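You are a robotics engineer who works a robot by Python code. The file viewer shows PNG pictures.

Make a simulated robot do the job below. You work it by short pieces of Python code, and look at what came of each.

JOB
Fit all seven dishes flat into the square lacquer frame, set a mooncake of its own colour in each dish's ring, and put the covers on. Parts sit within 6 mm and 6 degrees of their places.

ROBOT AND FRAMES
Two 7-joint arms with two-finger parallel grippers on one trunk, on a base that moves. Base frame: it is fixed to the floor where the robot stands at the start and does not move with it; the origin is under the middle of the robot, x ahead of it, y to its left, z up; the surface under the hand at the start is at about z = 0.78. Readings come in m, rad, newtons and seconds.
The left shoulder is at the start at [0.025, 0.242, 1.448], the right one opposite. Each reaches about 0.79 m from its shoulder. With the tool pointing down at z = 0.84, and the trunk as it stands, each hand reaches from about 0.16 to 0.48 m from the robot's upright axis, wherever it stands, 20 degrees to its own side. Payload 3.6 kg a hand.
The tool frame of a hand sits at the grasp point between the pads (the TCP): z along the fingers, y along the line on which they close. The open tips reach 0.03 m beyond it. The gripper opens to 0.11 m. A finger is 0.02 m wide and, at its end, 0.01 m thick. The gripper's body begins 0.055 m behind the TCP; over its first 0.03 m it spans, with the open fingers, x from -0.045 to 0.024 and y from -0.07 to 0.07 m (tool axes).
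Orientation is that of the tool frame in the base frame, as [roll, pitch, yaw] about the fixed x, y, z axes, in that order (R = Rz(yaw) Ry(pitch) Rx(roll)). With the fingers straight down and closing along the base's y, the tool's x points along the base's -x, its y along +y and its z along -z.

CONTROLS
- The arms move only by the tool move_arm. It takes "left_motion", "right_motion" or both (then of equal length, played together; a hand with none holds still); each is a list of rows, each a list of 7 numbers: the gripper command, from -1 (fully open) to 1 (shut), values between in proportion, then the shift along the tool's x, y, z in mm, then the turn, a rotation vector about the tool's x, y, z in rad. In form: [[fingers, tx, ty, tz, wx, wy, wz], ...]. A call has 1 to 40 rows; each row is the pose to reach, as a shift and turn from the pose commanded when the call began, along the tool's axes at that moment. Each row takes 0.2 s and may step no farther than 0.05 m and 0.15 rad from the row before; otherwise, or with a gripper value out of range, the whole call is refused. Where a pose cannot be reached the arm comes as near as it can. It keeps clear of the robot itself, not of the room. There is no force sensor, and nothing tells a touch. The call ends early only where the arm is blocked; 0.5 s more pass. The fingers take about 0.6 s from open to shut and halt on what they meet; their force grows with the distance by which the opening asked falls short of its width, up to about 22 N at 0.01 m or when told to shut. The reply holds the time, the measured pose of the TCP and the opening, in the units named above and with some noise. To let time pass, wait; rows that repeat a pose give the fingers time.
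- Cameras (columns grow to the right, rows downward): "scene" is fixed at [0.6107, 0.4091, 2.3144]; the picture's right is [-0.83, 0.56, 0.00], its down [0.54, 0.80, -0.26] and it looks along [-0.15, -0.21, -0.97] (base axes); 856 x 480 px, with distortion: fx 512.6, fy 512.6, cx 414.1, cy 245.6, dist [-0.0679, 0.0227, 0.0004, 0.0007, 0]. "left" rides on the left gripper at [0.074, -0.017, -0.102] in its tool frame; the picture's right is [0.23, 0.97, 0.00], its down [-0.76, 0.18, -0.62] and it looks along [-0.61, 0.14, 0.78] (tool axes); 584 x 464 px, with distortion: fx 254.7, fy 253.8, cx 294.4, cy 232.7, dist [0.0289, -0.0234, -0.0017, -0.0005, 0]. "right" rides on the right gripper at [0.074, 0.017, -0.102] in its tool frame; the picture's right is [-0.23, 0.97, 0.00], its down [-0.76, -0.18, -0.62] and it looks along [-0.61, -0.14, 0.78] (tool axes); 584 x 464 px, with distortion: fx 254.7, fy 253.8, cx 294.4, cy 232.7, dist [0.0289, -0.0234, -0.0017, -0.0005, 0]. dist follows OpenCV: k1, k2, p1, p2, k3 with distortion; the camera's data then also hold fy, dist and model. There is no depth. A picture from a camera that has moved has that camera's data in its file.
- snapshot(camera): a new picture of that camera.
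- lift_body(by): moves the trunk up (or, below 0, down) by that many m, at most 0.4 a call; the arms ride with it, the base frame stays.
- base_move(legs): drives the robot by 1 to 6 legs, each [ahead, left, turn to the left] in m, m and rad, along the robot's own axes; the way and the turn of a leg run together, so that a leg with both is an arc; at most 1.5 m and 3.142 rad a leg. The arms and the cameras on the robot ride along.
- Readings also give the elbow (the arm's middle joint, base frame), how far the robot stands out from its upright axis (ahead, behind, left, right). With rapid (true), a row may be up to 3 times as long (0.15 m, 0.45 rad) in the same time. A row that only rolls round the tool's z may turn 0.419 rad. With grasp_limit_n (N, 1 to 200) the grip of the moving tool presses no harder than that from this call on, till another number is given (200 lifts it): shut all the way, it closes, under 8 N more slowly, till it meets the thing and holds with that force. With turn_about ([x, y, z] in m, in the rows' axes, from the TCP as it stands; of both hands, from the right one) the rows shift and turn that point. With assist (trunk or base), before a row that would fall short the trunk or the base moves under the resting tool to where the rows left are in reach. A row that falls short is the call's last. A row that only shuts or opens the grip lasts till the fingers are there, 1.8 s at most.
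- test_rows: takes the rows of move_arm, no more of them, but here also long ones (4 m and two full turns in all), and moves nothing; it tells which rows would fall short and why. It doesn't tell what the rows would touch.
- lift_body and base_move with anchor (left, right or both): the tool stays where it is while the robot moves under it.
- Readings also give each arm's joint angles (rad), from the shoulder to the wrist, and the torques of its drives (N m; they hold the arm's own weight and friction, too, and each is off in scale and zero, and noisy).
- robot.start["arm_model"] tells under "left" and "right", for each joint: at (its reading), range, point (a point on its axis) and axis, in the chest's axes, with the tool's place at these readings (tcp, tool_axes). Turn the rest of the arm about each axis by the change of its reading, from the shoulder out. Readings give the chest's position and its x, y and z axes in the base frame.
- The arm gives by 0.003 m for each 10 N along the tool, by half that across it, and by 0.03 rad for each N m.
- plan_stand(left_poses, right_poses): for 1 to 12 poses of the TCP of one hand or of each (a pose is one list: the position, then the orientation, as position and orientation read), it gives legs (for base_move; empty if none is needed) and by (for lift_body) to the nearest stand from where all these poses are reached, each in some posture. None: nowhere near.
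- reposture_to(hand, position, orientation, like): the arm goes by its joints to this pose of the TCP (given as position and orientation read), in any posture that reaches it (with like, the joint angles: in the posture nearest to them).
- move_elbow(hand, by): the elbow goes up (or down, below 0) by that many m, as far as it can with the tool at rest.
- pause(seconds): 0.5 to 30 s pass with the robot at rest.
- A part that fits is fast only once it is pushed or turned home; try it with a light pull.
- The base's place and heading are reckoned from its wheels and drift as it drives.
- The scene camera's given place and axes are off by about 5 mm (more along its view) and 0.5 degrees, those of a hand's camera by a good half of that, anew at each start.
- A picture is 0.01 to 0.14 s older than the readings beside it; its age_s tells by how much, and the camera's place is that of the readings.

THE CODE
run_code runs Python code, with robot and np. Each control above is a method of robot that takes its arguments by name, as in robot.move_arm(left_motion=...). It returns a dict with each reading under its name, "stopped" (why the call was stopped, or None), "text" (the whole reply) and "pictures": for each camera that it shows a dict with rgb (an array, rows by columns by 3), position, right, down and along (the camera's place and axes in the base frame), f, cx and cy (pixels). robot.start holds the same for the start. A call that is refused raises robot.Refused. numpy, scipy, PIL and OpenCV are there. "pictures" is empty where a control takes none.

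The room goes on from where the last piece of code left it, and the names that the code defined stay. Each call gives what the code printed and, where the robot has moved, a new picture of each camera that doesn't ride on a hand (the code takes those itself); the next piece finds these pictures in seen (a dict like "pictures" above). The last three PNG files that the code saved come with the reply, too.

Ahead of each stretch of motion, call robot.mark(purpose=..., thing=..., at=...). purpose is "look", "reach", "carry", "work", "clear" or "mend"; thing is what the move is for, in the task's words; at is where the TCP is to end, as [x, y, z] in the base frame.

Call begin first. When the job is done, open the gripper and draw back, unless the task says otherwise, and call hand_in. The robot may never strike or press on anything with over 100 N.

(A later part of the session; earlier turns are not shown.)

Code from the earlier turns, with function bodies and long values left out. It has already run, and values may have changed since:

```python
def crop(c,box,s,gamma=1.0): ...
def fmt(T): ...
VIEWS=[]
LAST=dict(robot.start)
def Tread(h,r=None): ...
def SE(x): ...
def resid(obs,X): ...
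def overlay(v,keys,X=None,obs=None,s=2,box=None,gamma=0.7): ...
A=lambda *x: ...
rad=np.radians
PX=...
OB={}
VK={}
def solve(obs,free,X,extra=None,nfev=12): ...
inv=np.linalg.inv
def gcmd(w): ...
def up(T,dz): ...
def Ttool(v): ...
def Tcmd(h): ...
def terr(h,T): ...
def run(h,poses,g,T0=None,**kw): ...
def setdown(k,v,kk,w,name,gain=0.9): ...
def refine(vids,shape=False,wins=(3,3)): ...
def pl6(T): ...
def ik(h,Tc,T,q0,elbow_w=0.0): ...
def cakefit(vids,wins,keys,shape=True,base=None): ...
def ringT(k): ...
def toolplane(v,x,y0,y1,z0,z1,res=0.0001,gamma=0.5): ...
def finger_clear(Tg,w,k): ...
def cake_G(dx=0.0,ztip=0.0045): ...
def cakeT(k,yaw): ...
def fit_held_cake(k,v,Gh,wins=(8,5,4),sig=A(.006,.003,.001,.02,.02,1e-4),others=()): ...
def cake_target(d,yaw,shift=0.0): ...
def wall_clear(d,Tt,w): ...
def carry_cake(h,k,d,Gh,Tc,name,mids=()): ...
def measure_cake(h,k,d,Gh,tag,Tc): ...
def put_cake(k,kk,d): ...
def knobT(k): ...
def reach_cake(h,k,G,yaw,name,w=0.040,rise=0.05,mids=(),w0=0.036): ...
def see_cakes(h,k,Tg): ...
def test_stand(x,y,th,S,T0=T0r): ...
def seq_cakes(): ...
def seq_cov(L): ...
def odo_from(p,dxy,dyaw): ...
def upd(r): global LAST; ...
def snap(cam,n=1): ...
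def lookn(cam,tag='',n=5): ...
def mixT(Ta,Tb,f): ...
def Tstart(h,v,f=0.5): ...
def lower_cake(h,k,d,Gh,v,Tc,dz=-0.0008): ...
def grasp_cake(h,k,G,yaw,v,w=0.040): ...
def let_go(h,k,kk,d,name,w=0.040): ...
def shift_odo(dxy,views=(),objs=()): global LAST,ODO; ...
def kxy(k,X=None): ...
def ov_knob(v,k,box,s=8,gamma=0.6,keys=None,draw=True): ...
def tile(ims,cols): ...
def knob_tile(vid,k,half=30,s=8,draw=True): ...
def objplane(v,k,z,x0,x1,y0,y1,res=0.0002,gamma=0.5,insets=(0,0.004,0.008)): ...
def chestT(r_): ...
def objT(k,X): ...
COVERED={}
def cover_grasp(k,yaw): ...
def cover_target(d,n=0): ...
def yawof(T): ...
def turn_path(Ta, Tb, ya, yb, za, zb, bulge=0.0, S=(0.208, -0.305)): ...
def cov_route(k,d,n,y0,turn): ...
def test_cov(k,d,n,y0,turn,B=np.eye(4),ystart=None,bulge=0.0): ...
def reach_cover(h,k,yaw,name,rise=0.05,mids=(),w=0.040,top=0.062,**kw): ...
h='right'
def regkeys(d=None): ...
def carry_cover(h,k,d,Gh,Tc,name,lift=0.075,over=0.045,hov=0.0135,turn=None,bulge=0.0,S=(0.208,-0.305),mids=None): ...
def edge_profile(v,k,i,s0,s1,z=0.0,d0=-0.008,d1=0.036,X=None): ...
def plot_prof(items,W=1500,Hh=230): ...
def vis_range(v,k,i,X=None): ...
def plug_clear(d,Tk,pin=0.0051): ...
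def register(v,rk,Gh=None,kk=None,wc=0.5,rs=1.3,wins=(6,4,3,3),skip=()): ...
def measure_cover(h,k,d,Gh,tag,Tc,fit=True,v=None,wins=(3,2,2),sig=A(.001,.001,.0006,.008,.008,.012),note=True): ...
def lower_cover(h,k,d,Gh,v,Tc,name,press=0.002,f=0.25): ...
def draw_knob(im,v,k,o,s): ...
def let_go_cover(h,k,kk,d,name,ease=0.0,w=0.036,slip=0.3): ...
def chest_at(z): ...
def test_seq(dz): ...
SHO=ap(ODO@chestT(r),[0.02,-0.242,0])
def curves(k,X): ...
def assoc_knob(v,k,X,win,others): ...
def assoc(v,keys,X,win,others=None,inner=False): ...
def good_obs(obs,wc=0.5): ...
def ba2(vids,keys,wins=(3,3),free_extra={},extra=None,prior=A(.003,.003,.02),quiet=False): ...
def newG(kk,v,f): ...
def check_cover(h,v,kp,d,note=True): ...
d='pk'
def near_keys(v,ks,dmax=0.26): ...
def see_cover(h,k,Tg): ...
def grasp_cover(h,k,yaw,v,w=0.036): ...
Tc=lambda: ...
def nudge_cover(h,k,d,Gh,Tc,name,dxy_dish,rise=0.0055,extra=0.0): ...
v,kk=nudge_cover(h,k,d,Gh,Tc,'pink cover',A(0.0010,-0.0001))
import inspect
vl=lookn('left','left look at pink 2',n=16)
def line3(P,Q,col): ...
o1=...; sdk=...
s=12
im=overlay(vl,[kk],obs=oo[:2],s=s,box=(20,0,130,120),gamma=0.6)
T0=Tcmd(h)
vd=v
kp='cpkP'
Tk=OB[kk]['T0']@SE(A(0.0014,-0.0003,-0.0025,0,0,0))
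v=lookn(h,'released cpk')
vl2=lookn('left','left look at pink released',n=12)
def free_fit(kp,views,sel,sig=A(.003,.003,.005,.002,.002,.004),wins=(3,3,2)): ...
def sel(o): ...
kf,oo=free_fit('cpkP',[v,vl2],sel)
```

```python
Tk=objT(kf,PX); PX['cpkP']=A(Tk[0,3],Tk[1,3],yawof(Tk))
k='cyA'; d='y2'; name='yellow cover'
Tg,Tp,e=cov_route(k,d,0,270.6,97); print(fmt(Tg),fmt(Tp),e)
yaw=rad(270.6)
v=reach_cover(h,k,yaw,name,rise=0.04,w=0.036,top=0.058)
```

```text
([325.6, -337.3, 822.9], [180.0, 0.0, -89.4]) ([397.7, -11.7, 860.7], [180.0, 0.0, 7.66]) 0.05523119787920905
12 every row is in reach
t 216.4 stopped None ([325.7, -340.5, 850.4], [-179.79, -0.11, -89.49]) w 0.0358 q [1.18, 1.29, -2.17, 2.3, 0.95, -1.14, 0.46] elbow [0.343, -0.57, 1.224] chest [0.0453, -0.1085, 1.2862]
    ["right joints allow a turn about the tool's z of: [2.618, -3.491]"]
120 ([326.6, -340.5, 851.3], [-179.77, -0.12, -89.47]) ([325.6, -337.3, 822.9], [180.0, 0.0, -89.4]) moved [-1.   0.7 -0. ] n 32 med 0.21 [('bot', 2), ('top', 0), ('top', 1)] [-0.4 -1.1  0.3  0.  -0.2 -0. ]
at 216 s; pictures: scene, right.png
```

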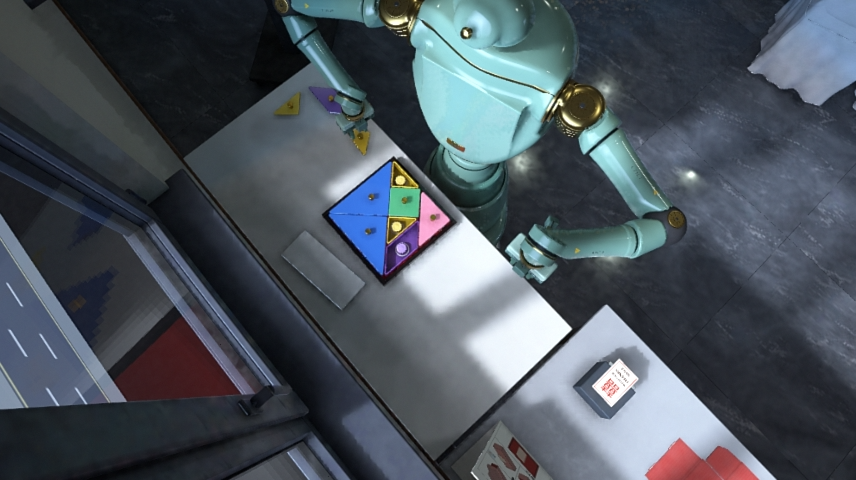

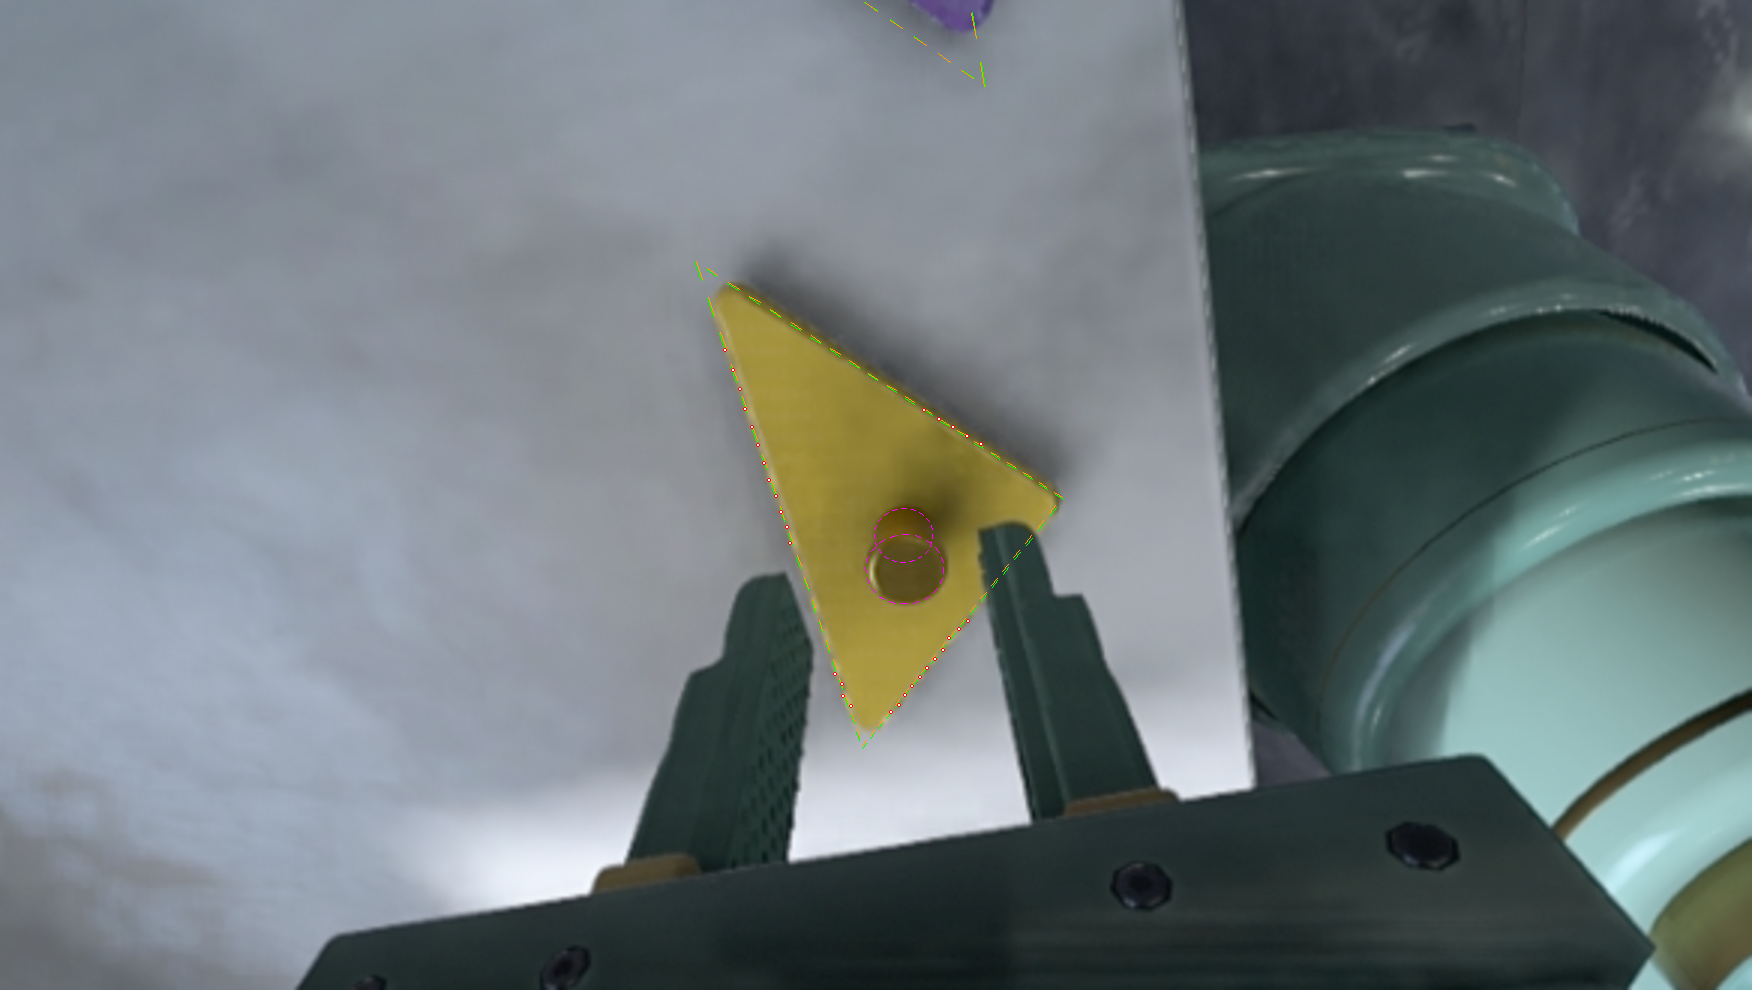

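```python
src=inspect.getsource(assoc_knob).replace("if v['cam']=='scene' or OB[k]['col']=='yellow': return []","if v['cam']=='scene' or (OB[k]['col']=='yellow' and not YK[0]): return []").replace("'blue':[-.6,-.2,.8],","'blue':[-.6,-.2,.8],'yellow':[.5,.8,-.1],")
YK=[True]; exec(src); SRC_assoc_knob=src
vl3=lookn('left','left look, frame free',n=12); VK[vl3['id']]=regkeys()
v=see_cover(h,k,cover_grasp(k,yaw))
v,Gh,r=grasp_cover(h,k,yaw,v,w=0.036)
print('reading height over table',Tread(h)[2,3]-PX['z0'][0])
```

```text
122 ([326.3, -340.2, 851.7], [-179.79, -0.11, -89.47]) ([324.6, -336.6, 822.9], [180.0, 0.0, -89.4]) moved [-0.4  0.3  0.2] n 53 med 0.31 [('bot', 2), ('kb', 0), ('kt', 0), ('top', 0), ('top', 1)] [-0.1 -0.7  0.1 -0.1  0.1  0.2]
t 218.9 stopped None ([324.6, -334.9, 822.2], [179.74, 0.23, -89.49]) w 0.0168 q [1.12, 1.21, -2.17, 2.2, 0.89, -1.08, 0.49] elbow [0.353, -0.551, 1.206] chest [0.045, -0.1085, 1.2863]
    ["right joints allow a turn about the tool's z of: [2.618, -3.665]"]
123 ([323.6, -334.7, 821.1], [179.69, 0.09, -89.49]) ([324.2, -336.3, 822.9], [180.0, 0.0, -89.4]) moved [-0.5 -0.7 -0.1] Gh ([2.3, 5.5, 41.4], [179.69, 0.09, 179.81]) knob in tool [ 2.3 -0.2 15.3] n 26 med 0.27 [('bot', 2), ('kb', 0), ('kt', 0), ('top', 0), ('top', 1)] ('track err', [-0.2, 0.0, -0.8, 0.5, 3.0, -2.6])
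reading height over table 0.04245005332020613
at 219 s; pictures: scene, right.png, grip.png
```

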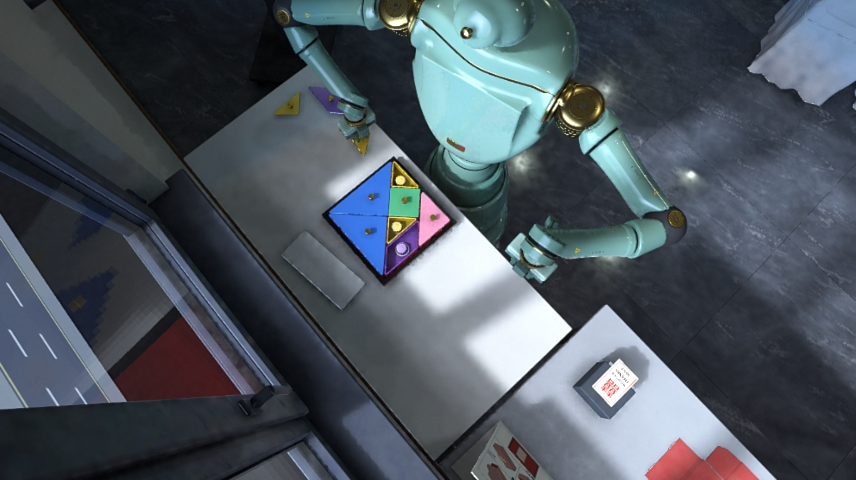

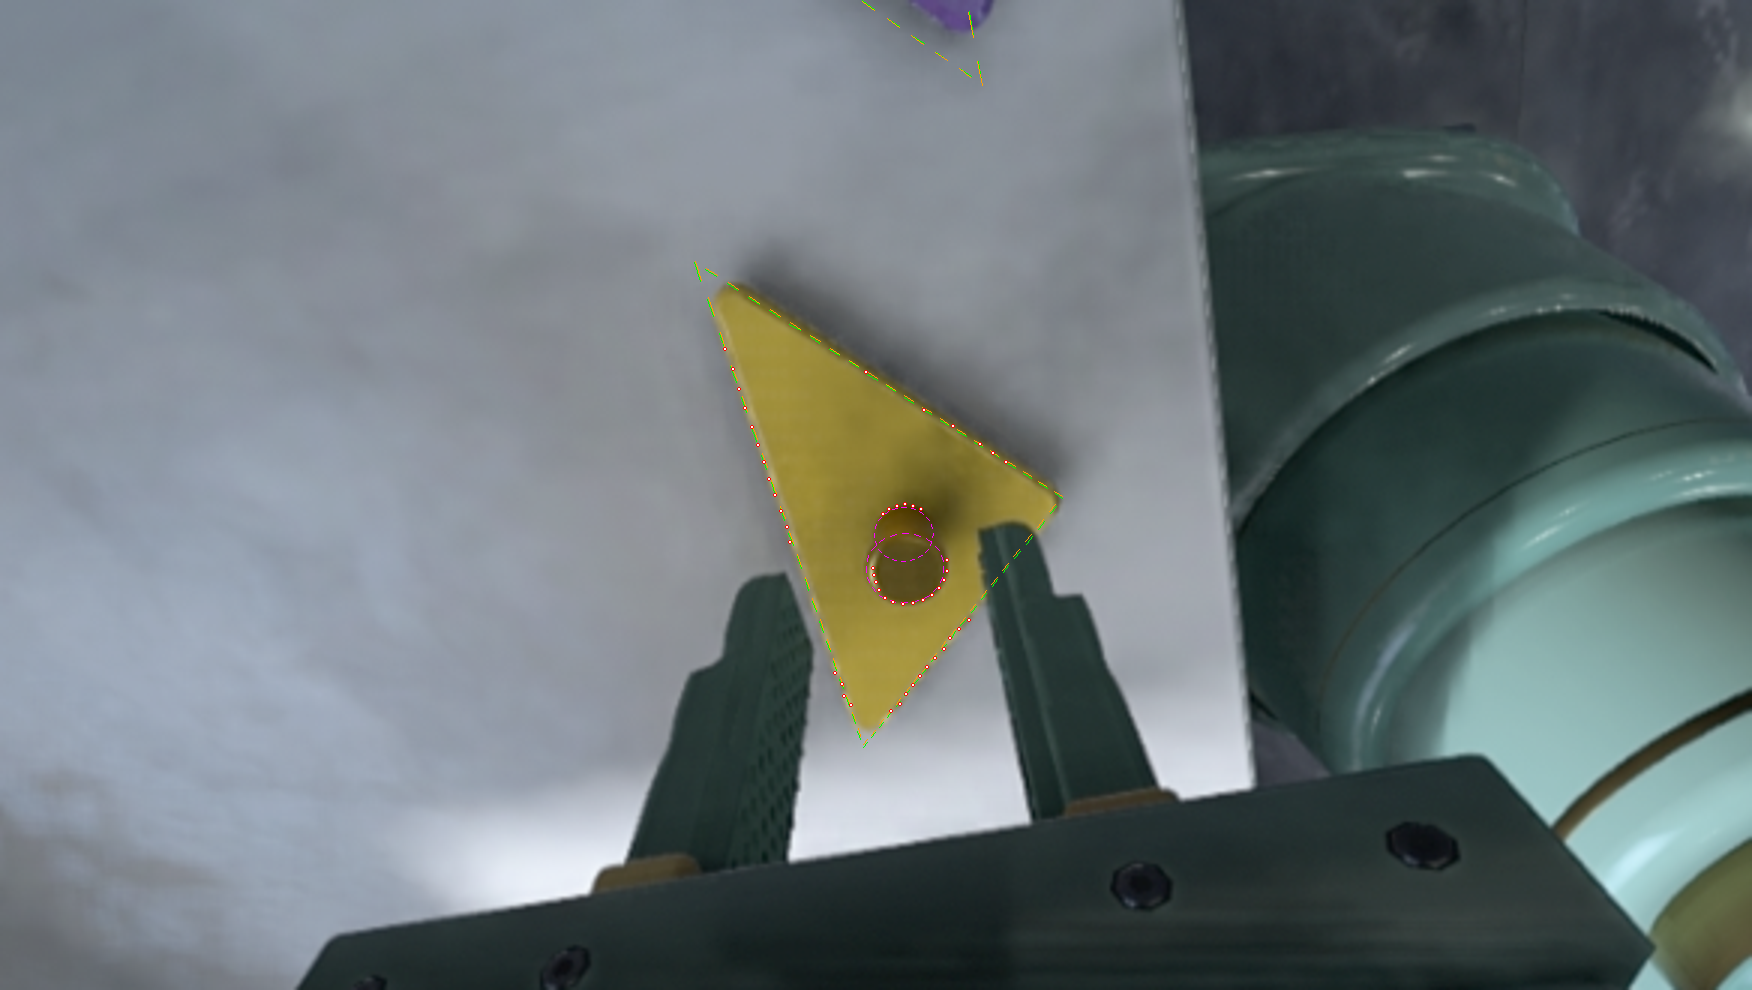

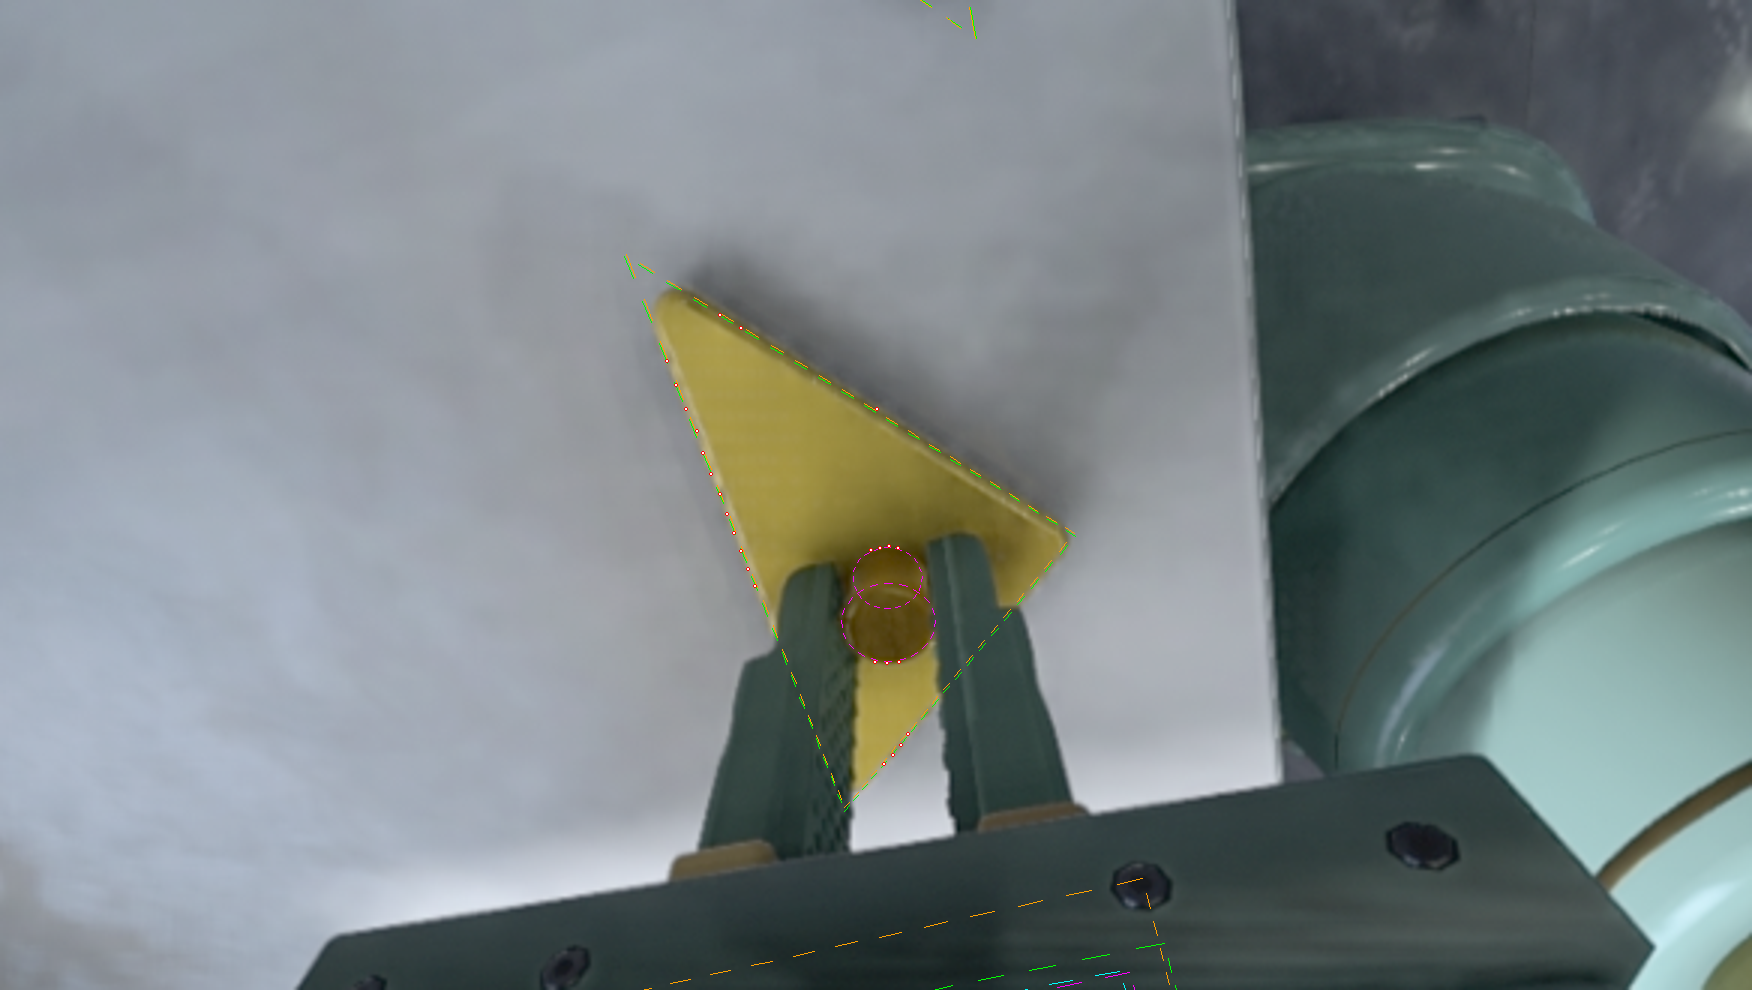

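```python
Tc=lambda: cover_target(d,0)
v,kk=carry_cover(h,k,d,Gh,Tc,name,lift=0.08,over=0.043,hov=0.011,bulge=0.03,S=SHO[:2])
vl4=lookn('left','left look, hover y2',n=12); VK[vl4['id']]=regkeys()+[kk]
obs,sd=register(vl4,['F','puP','cbBP','cpkP'],None,None,0.7,3.0)
overlay(vl4,['y2P',kk],obs=obs,s=8,box=(0,0,160,210),gamma=0.6).save('a.png')
```

```text
18 97 every row is in reach
t 223.0 stopped None ([395.1, -9.8, 869.6], [179.68, 0.0, 7.63]) w 0.0168 q [1.33, 0.27, -1.92, 1.62, 1.62, -1.39, -1.02] elbow [0.443, -0.272, 1.18] chest [0.0463, -0.109, 1.2862]
    ["right joints allow a turn about the tool's z of: [4.014, -1.92]"]
view 124 n 268 med 0.35 corr [ 0.8 -1.5 -1.4 -1.8  0.4 -2.6] sd [0.2 0.2 0.1 1.1 0.7 0.5] own rim pts 18
  without slip ([-0.6, 0.7, 11.2], [-0.13, 0.12, -0.01]) slip in hand [-0.7  0.2  0.8 -0.   0.5 -0.4] n 41 [('bot', 2), ('kb', 0), ('kt', 0), ('top', 0), ('top', 1)]
  cover off target ([-1.3, 0.9, 12.0], [-0.14, 0.59, -0.45]) plug play / corner height over rim ([2.0, 1.6, -0.5], [9.3, 8.2, 8.6]) ('track err', [0.6, -0.8, 0.2, 2.5, -1.6, -0.1])
at 223 s; pictures: scene, right.png, grip.png, a.png
```

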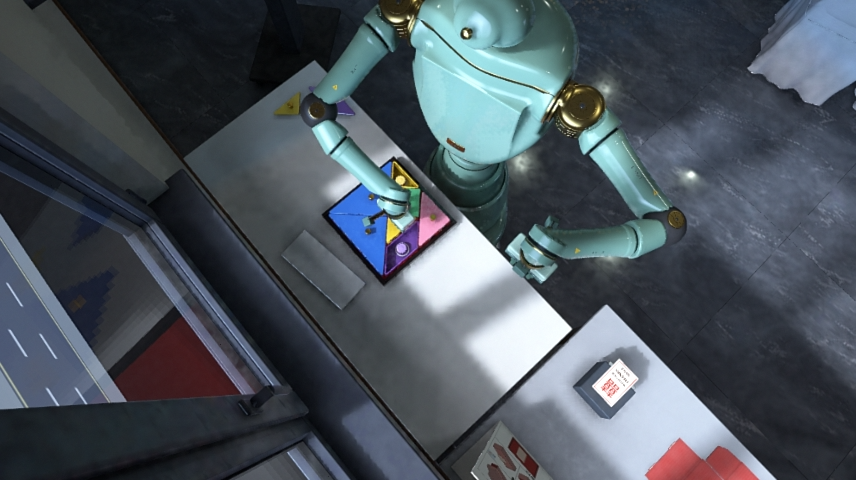

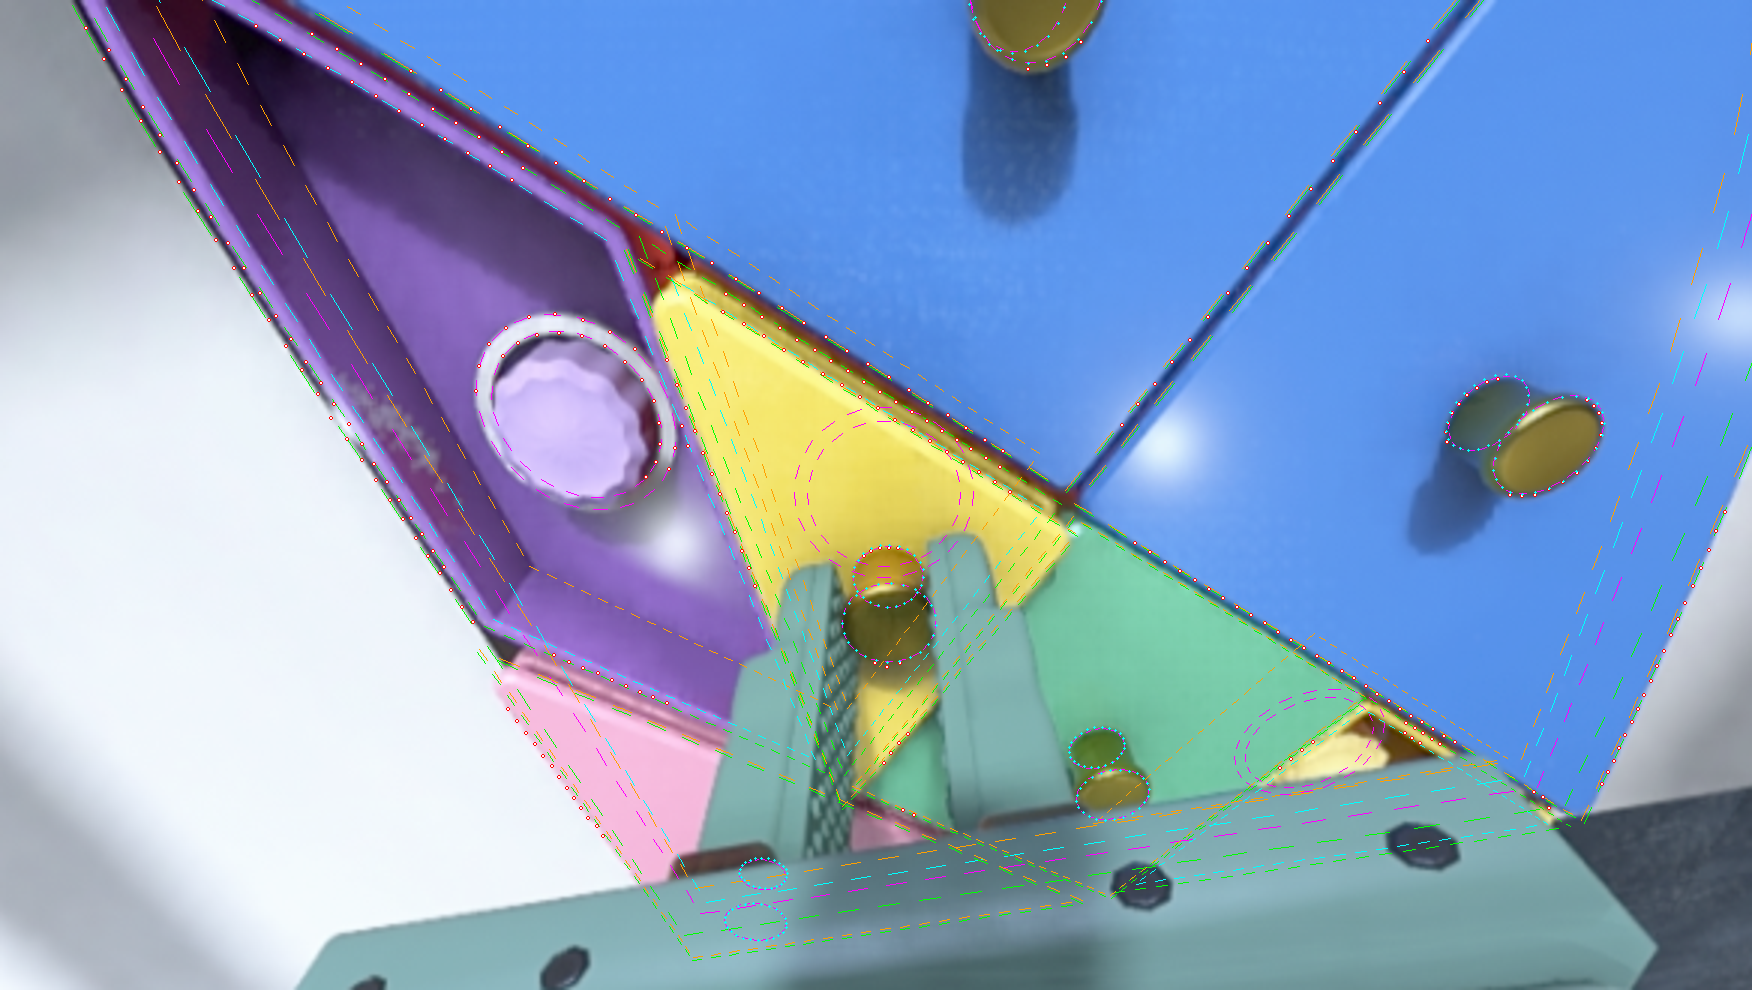

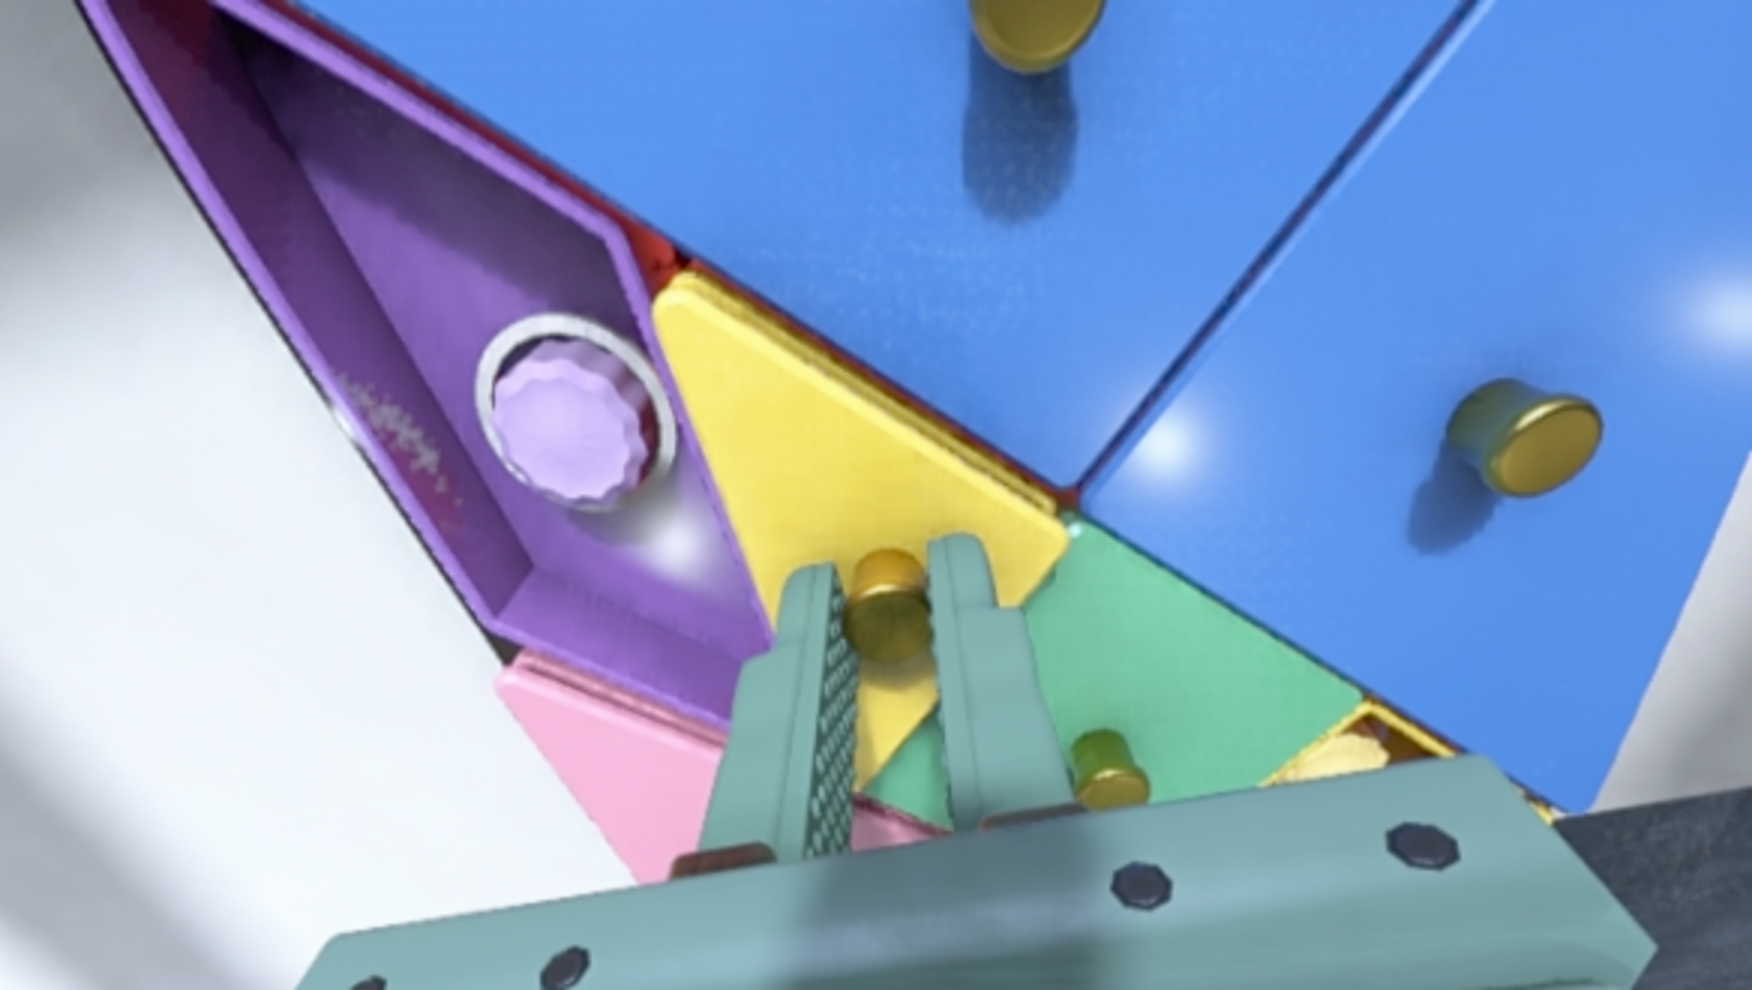

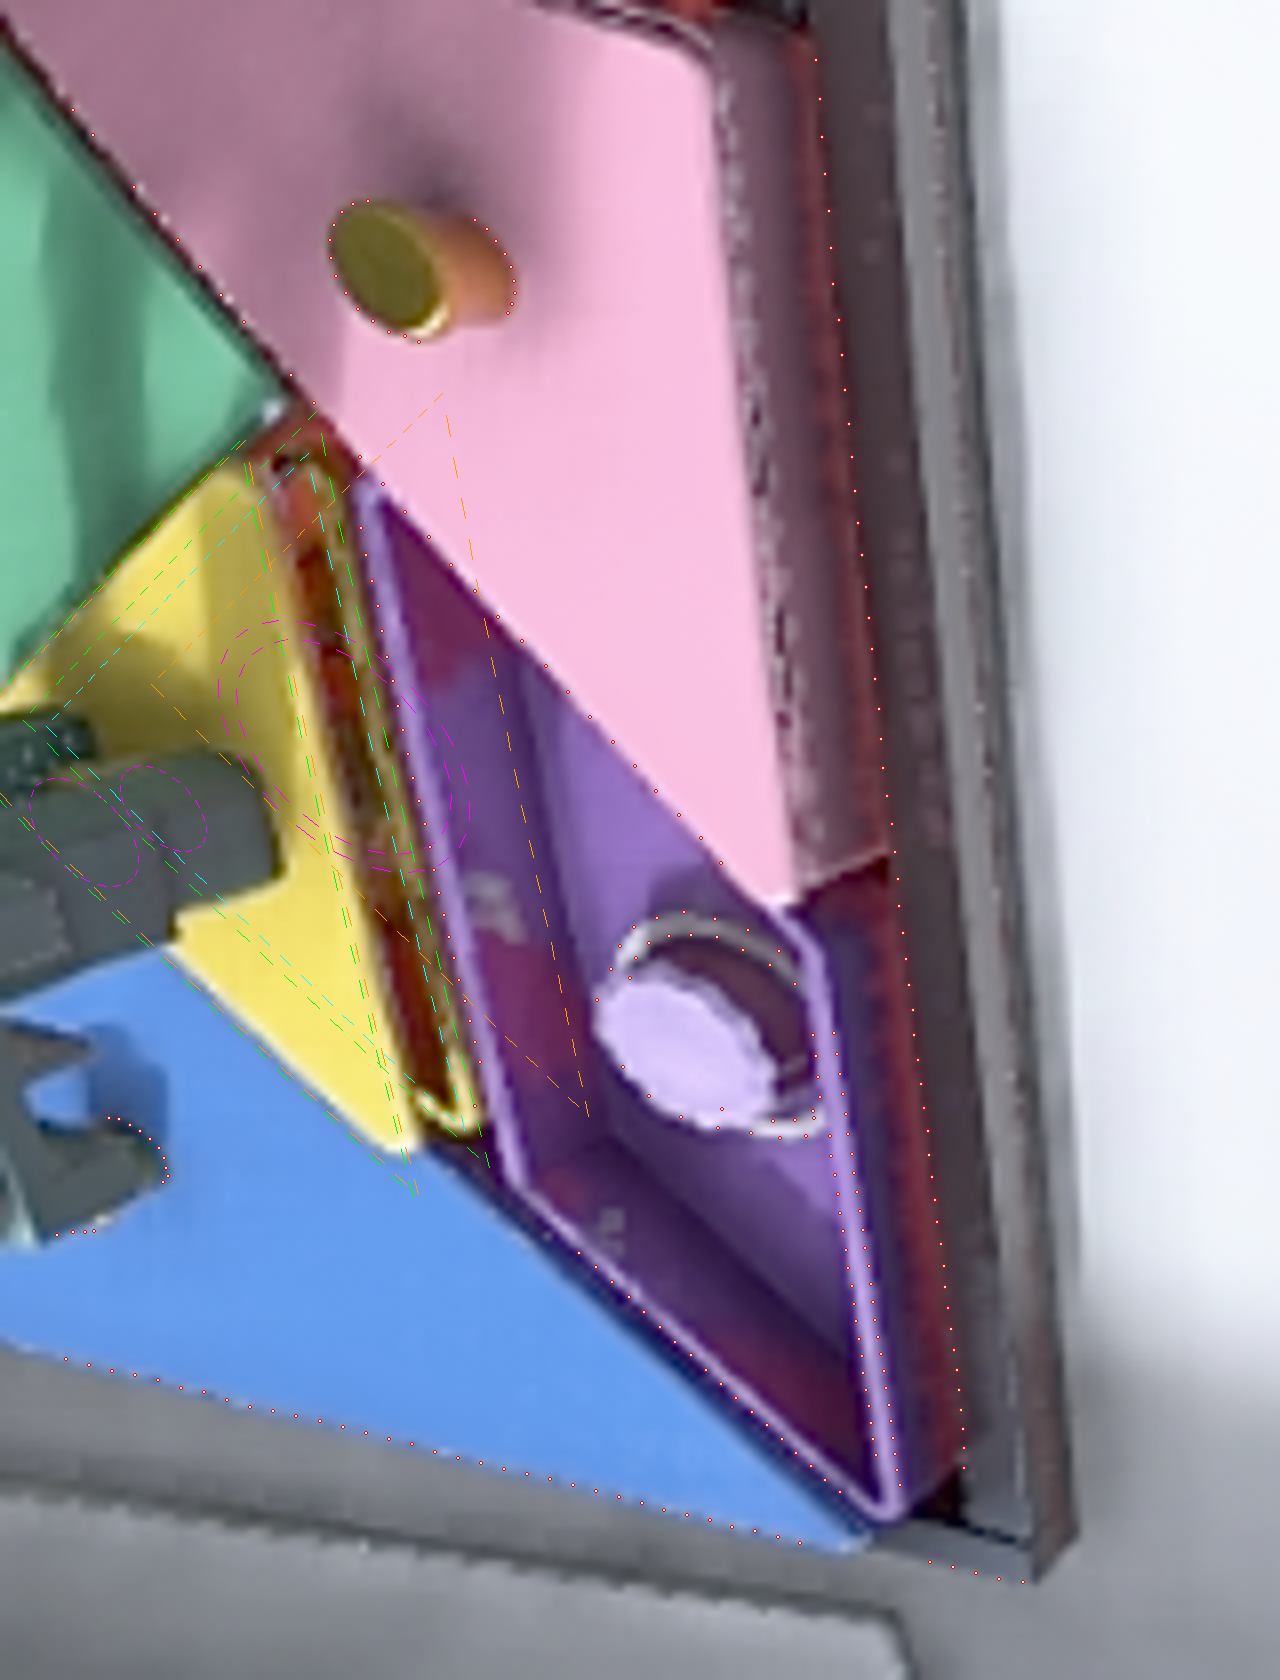

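```python
def along_ray(Gh,dz):
    Gi=inv(Gh); Gi[:3,3]+=dz*A(-74,-17,124)/124; return inv(Gi)
Gh=along_ray(Gh,0.0007); print(fmt(Gh),fmt(inv(Tc())@Ttool(v)@inv(Gh)))
vh=v
v,kk=lower_cover(h,k,d,Gh,v,Tc,name,press=0.002,f=0.25)
vl5=lookn('left','left look, down y2',n=12); VK[vl5['id']]=regkeys()+[kk]
obs,sd=register(vl5,['F','puP','cpkP'],None,None,0.7,3.0); PX[kk+'_keep']=PX[kk].copy(); PX[kk][:]=0
overlay(vl5,['y2P',kk],obs=obs,s=8,box=(0,0,160,210),gamma=0.6).save('a.png')
```

```text
([1.9, 5.6, 42.1], [179.69, 0.09, 179.81]) ([-0.2, 0.6, 10.5], [-0.13, 0.12, -0.01])
t 224.0 stopped None ([396.7, -9.1, 860.1], [179.85, -0.17, 7.4]) w 0.0168 q [1.31, 0.26, -1.92, 1.6, 1.6, -1.38, -1.03] elbow [0.442, -0.274, 1.176] chest [0.0459, -0.1094, 1.2863]
    ["right joints allow a turn about the tool's z of: [4.014, -1.92]"]
rows 4 torque change [-1.95  0.34 -1.35 -0.16  0.    0.18  0.05]
view 126 n 212 med 0.29 corr [-1.  -1.8 -1.5 -2.6  0.3 -2. ] sd [0.2 0.2 0.1 1.  0.7 0.6] own rim pts 0
  without slip ([-0.4, -0.3, 0.7], [-0.28, 0.05, -0.08]) slip in hand [-1.3 -0.2  0.9 -0.8  0.8 -0.2] n 39 [('bot', 2), ('kb', 0), ('top', 0), ('top', 1)]
  cover off target ([-1.7, -0.5, 1.6], [-1.11, 0.86, -0.32]) plug play / corner height over rim ([0.7, 2.9, 0.4], [-0.6, -2.2, -2.5]) ('track err', [0.8, -0.4, 2.9, 6.8, -1.4, -1.5])
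at 224 s; pictures: scene, right.png, grip.png, a.png
```

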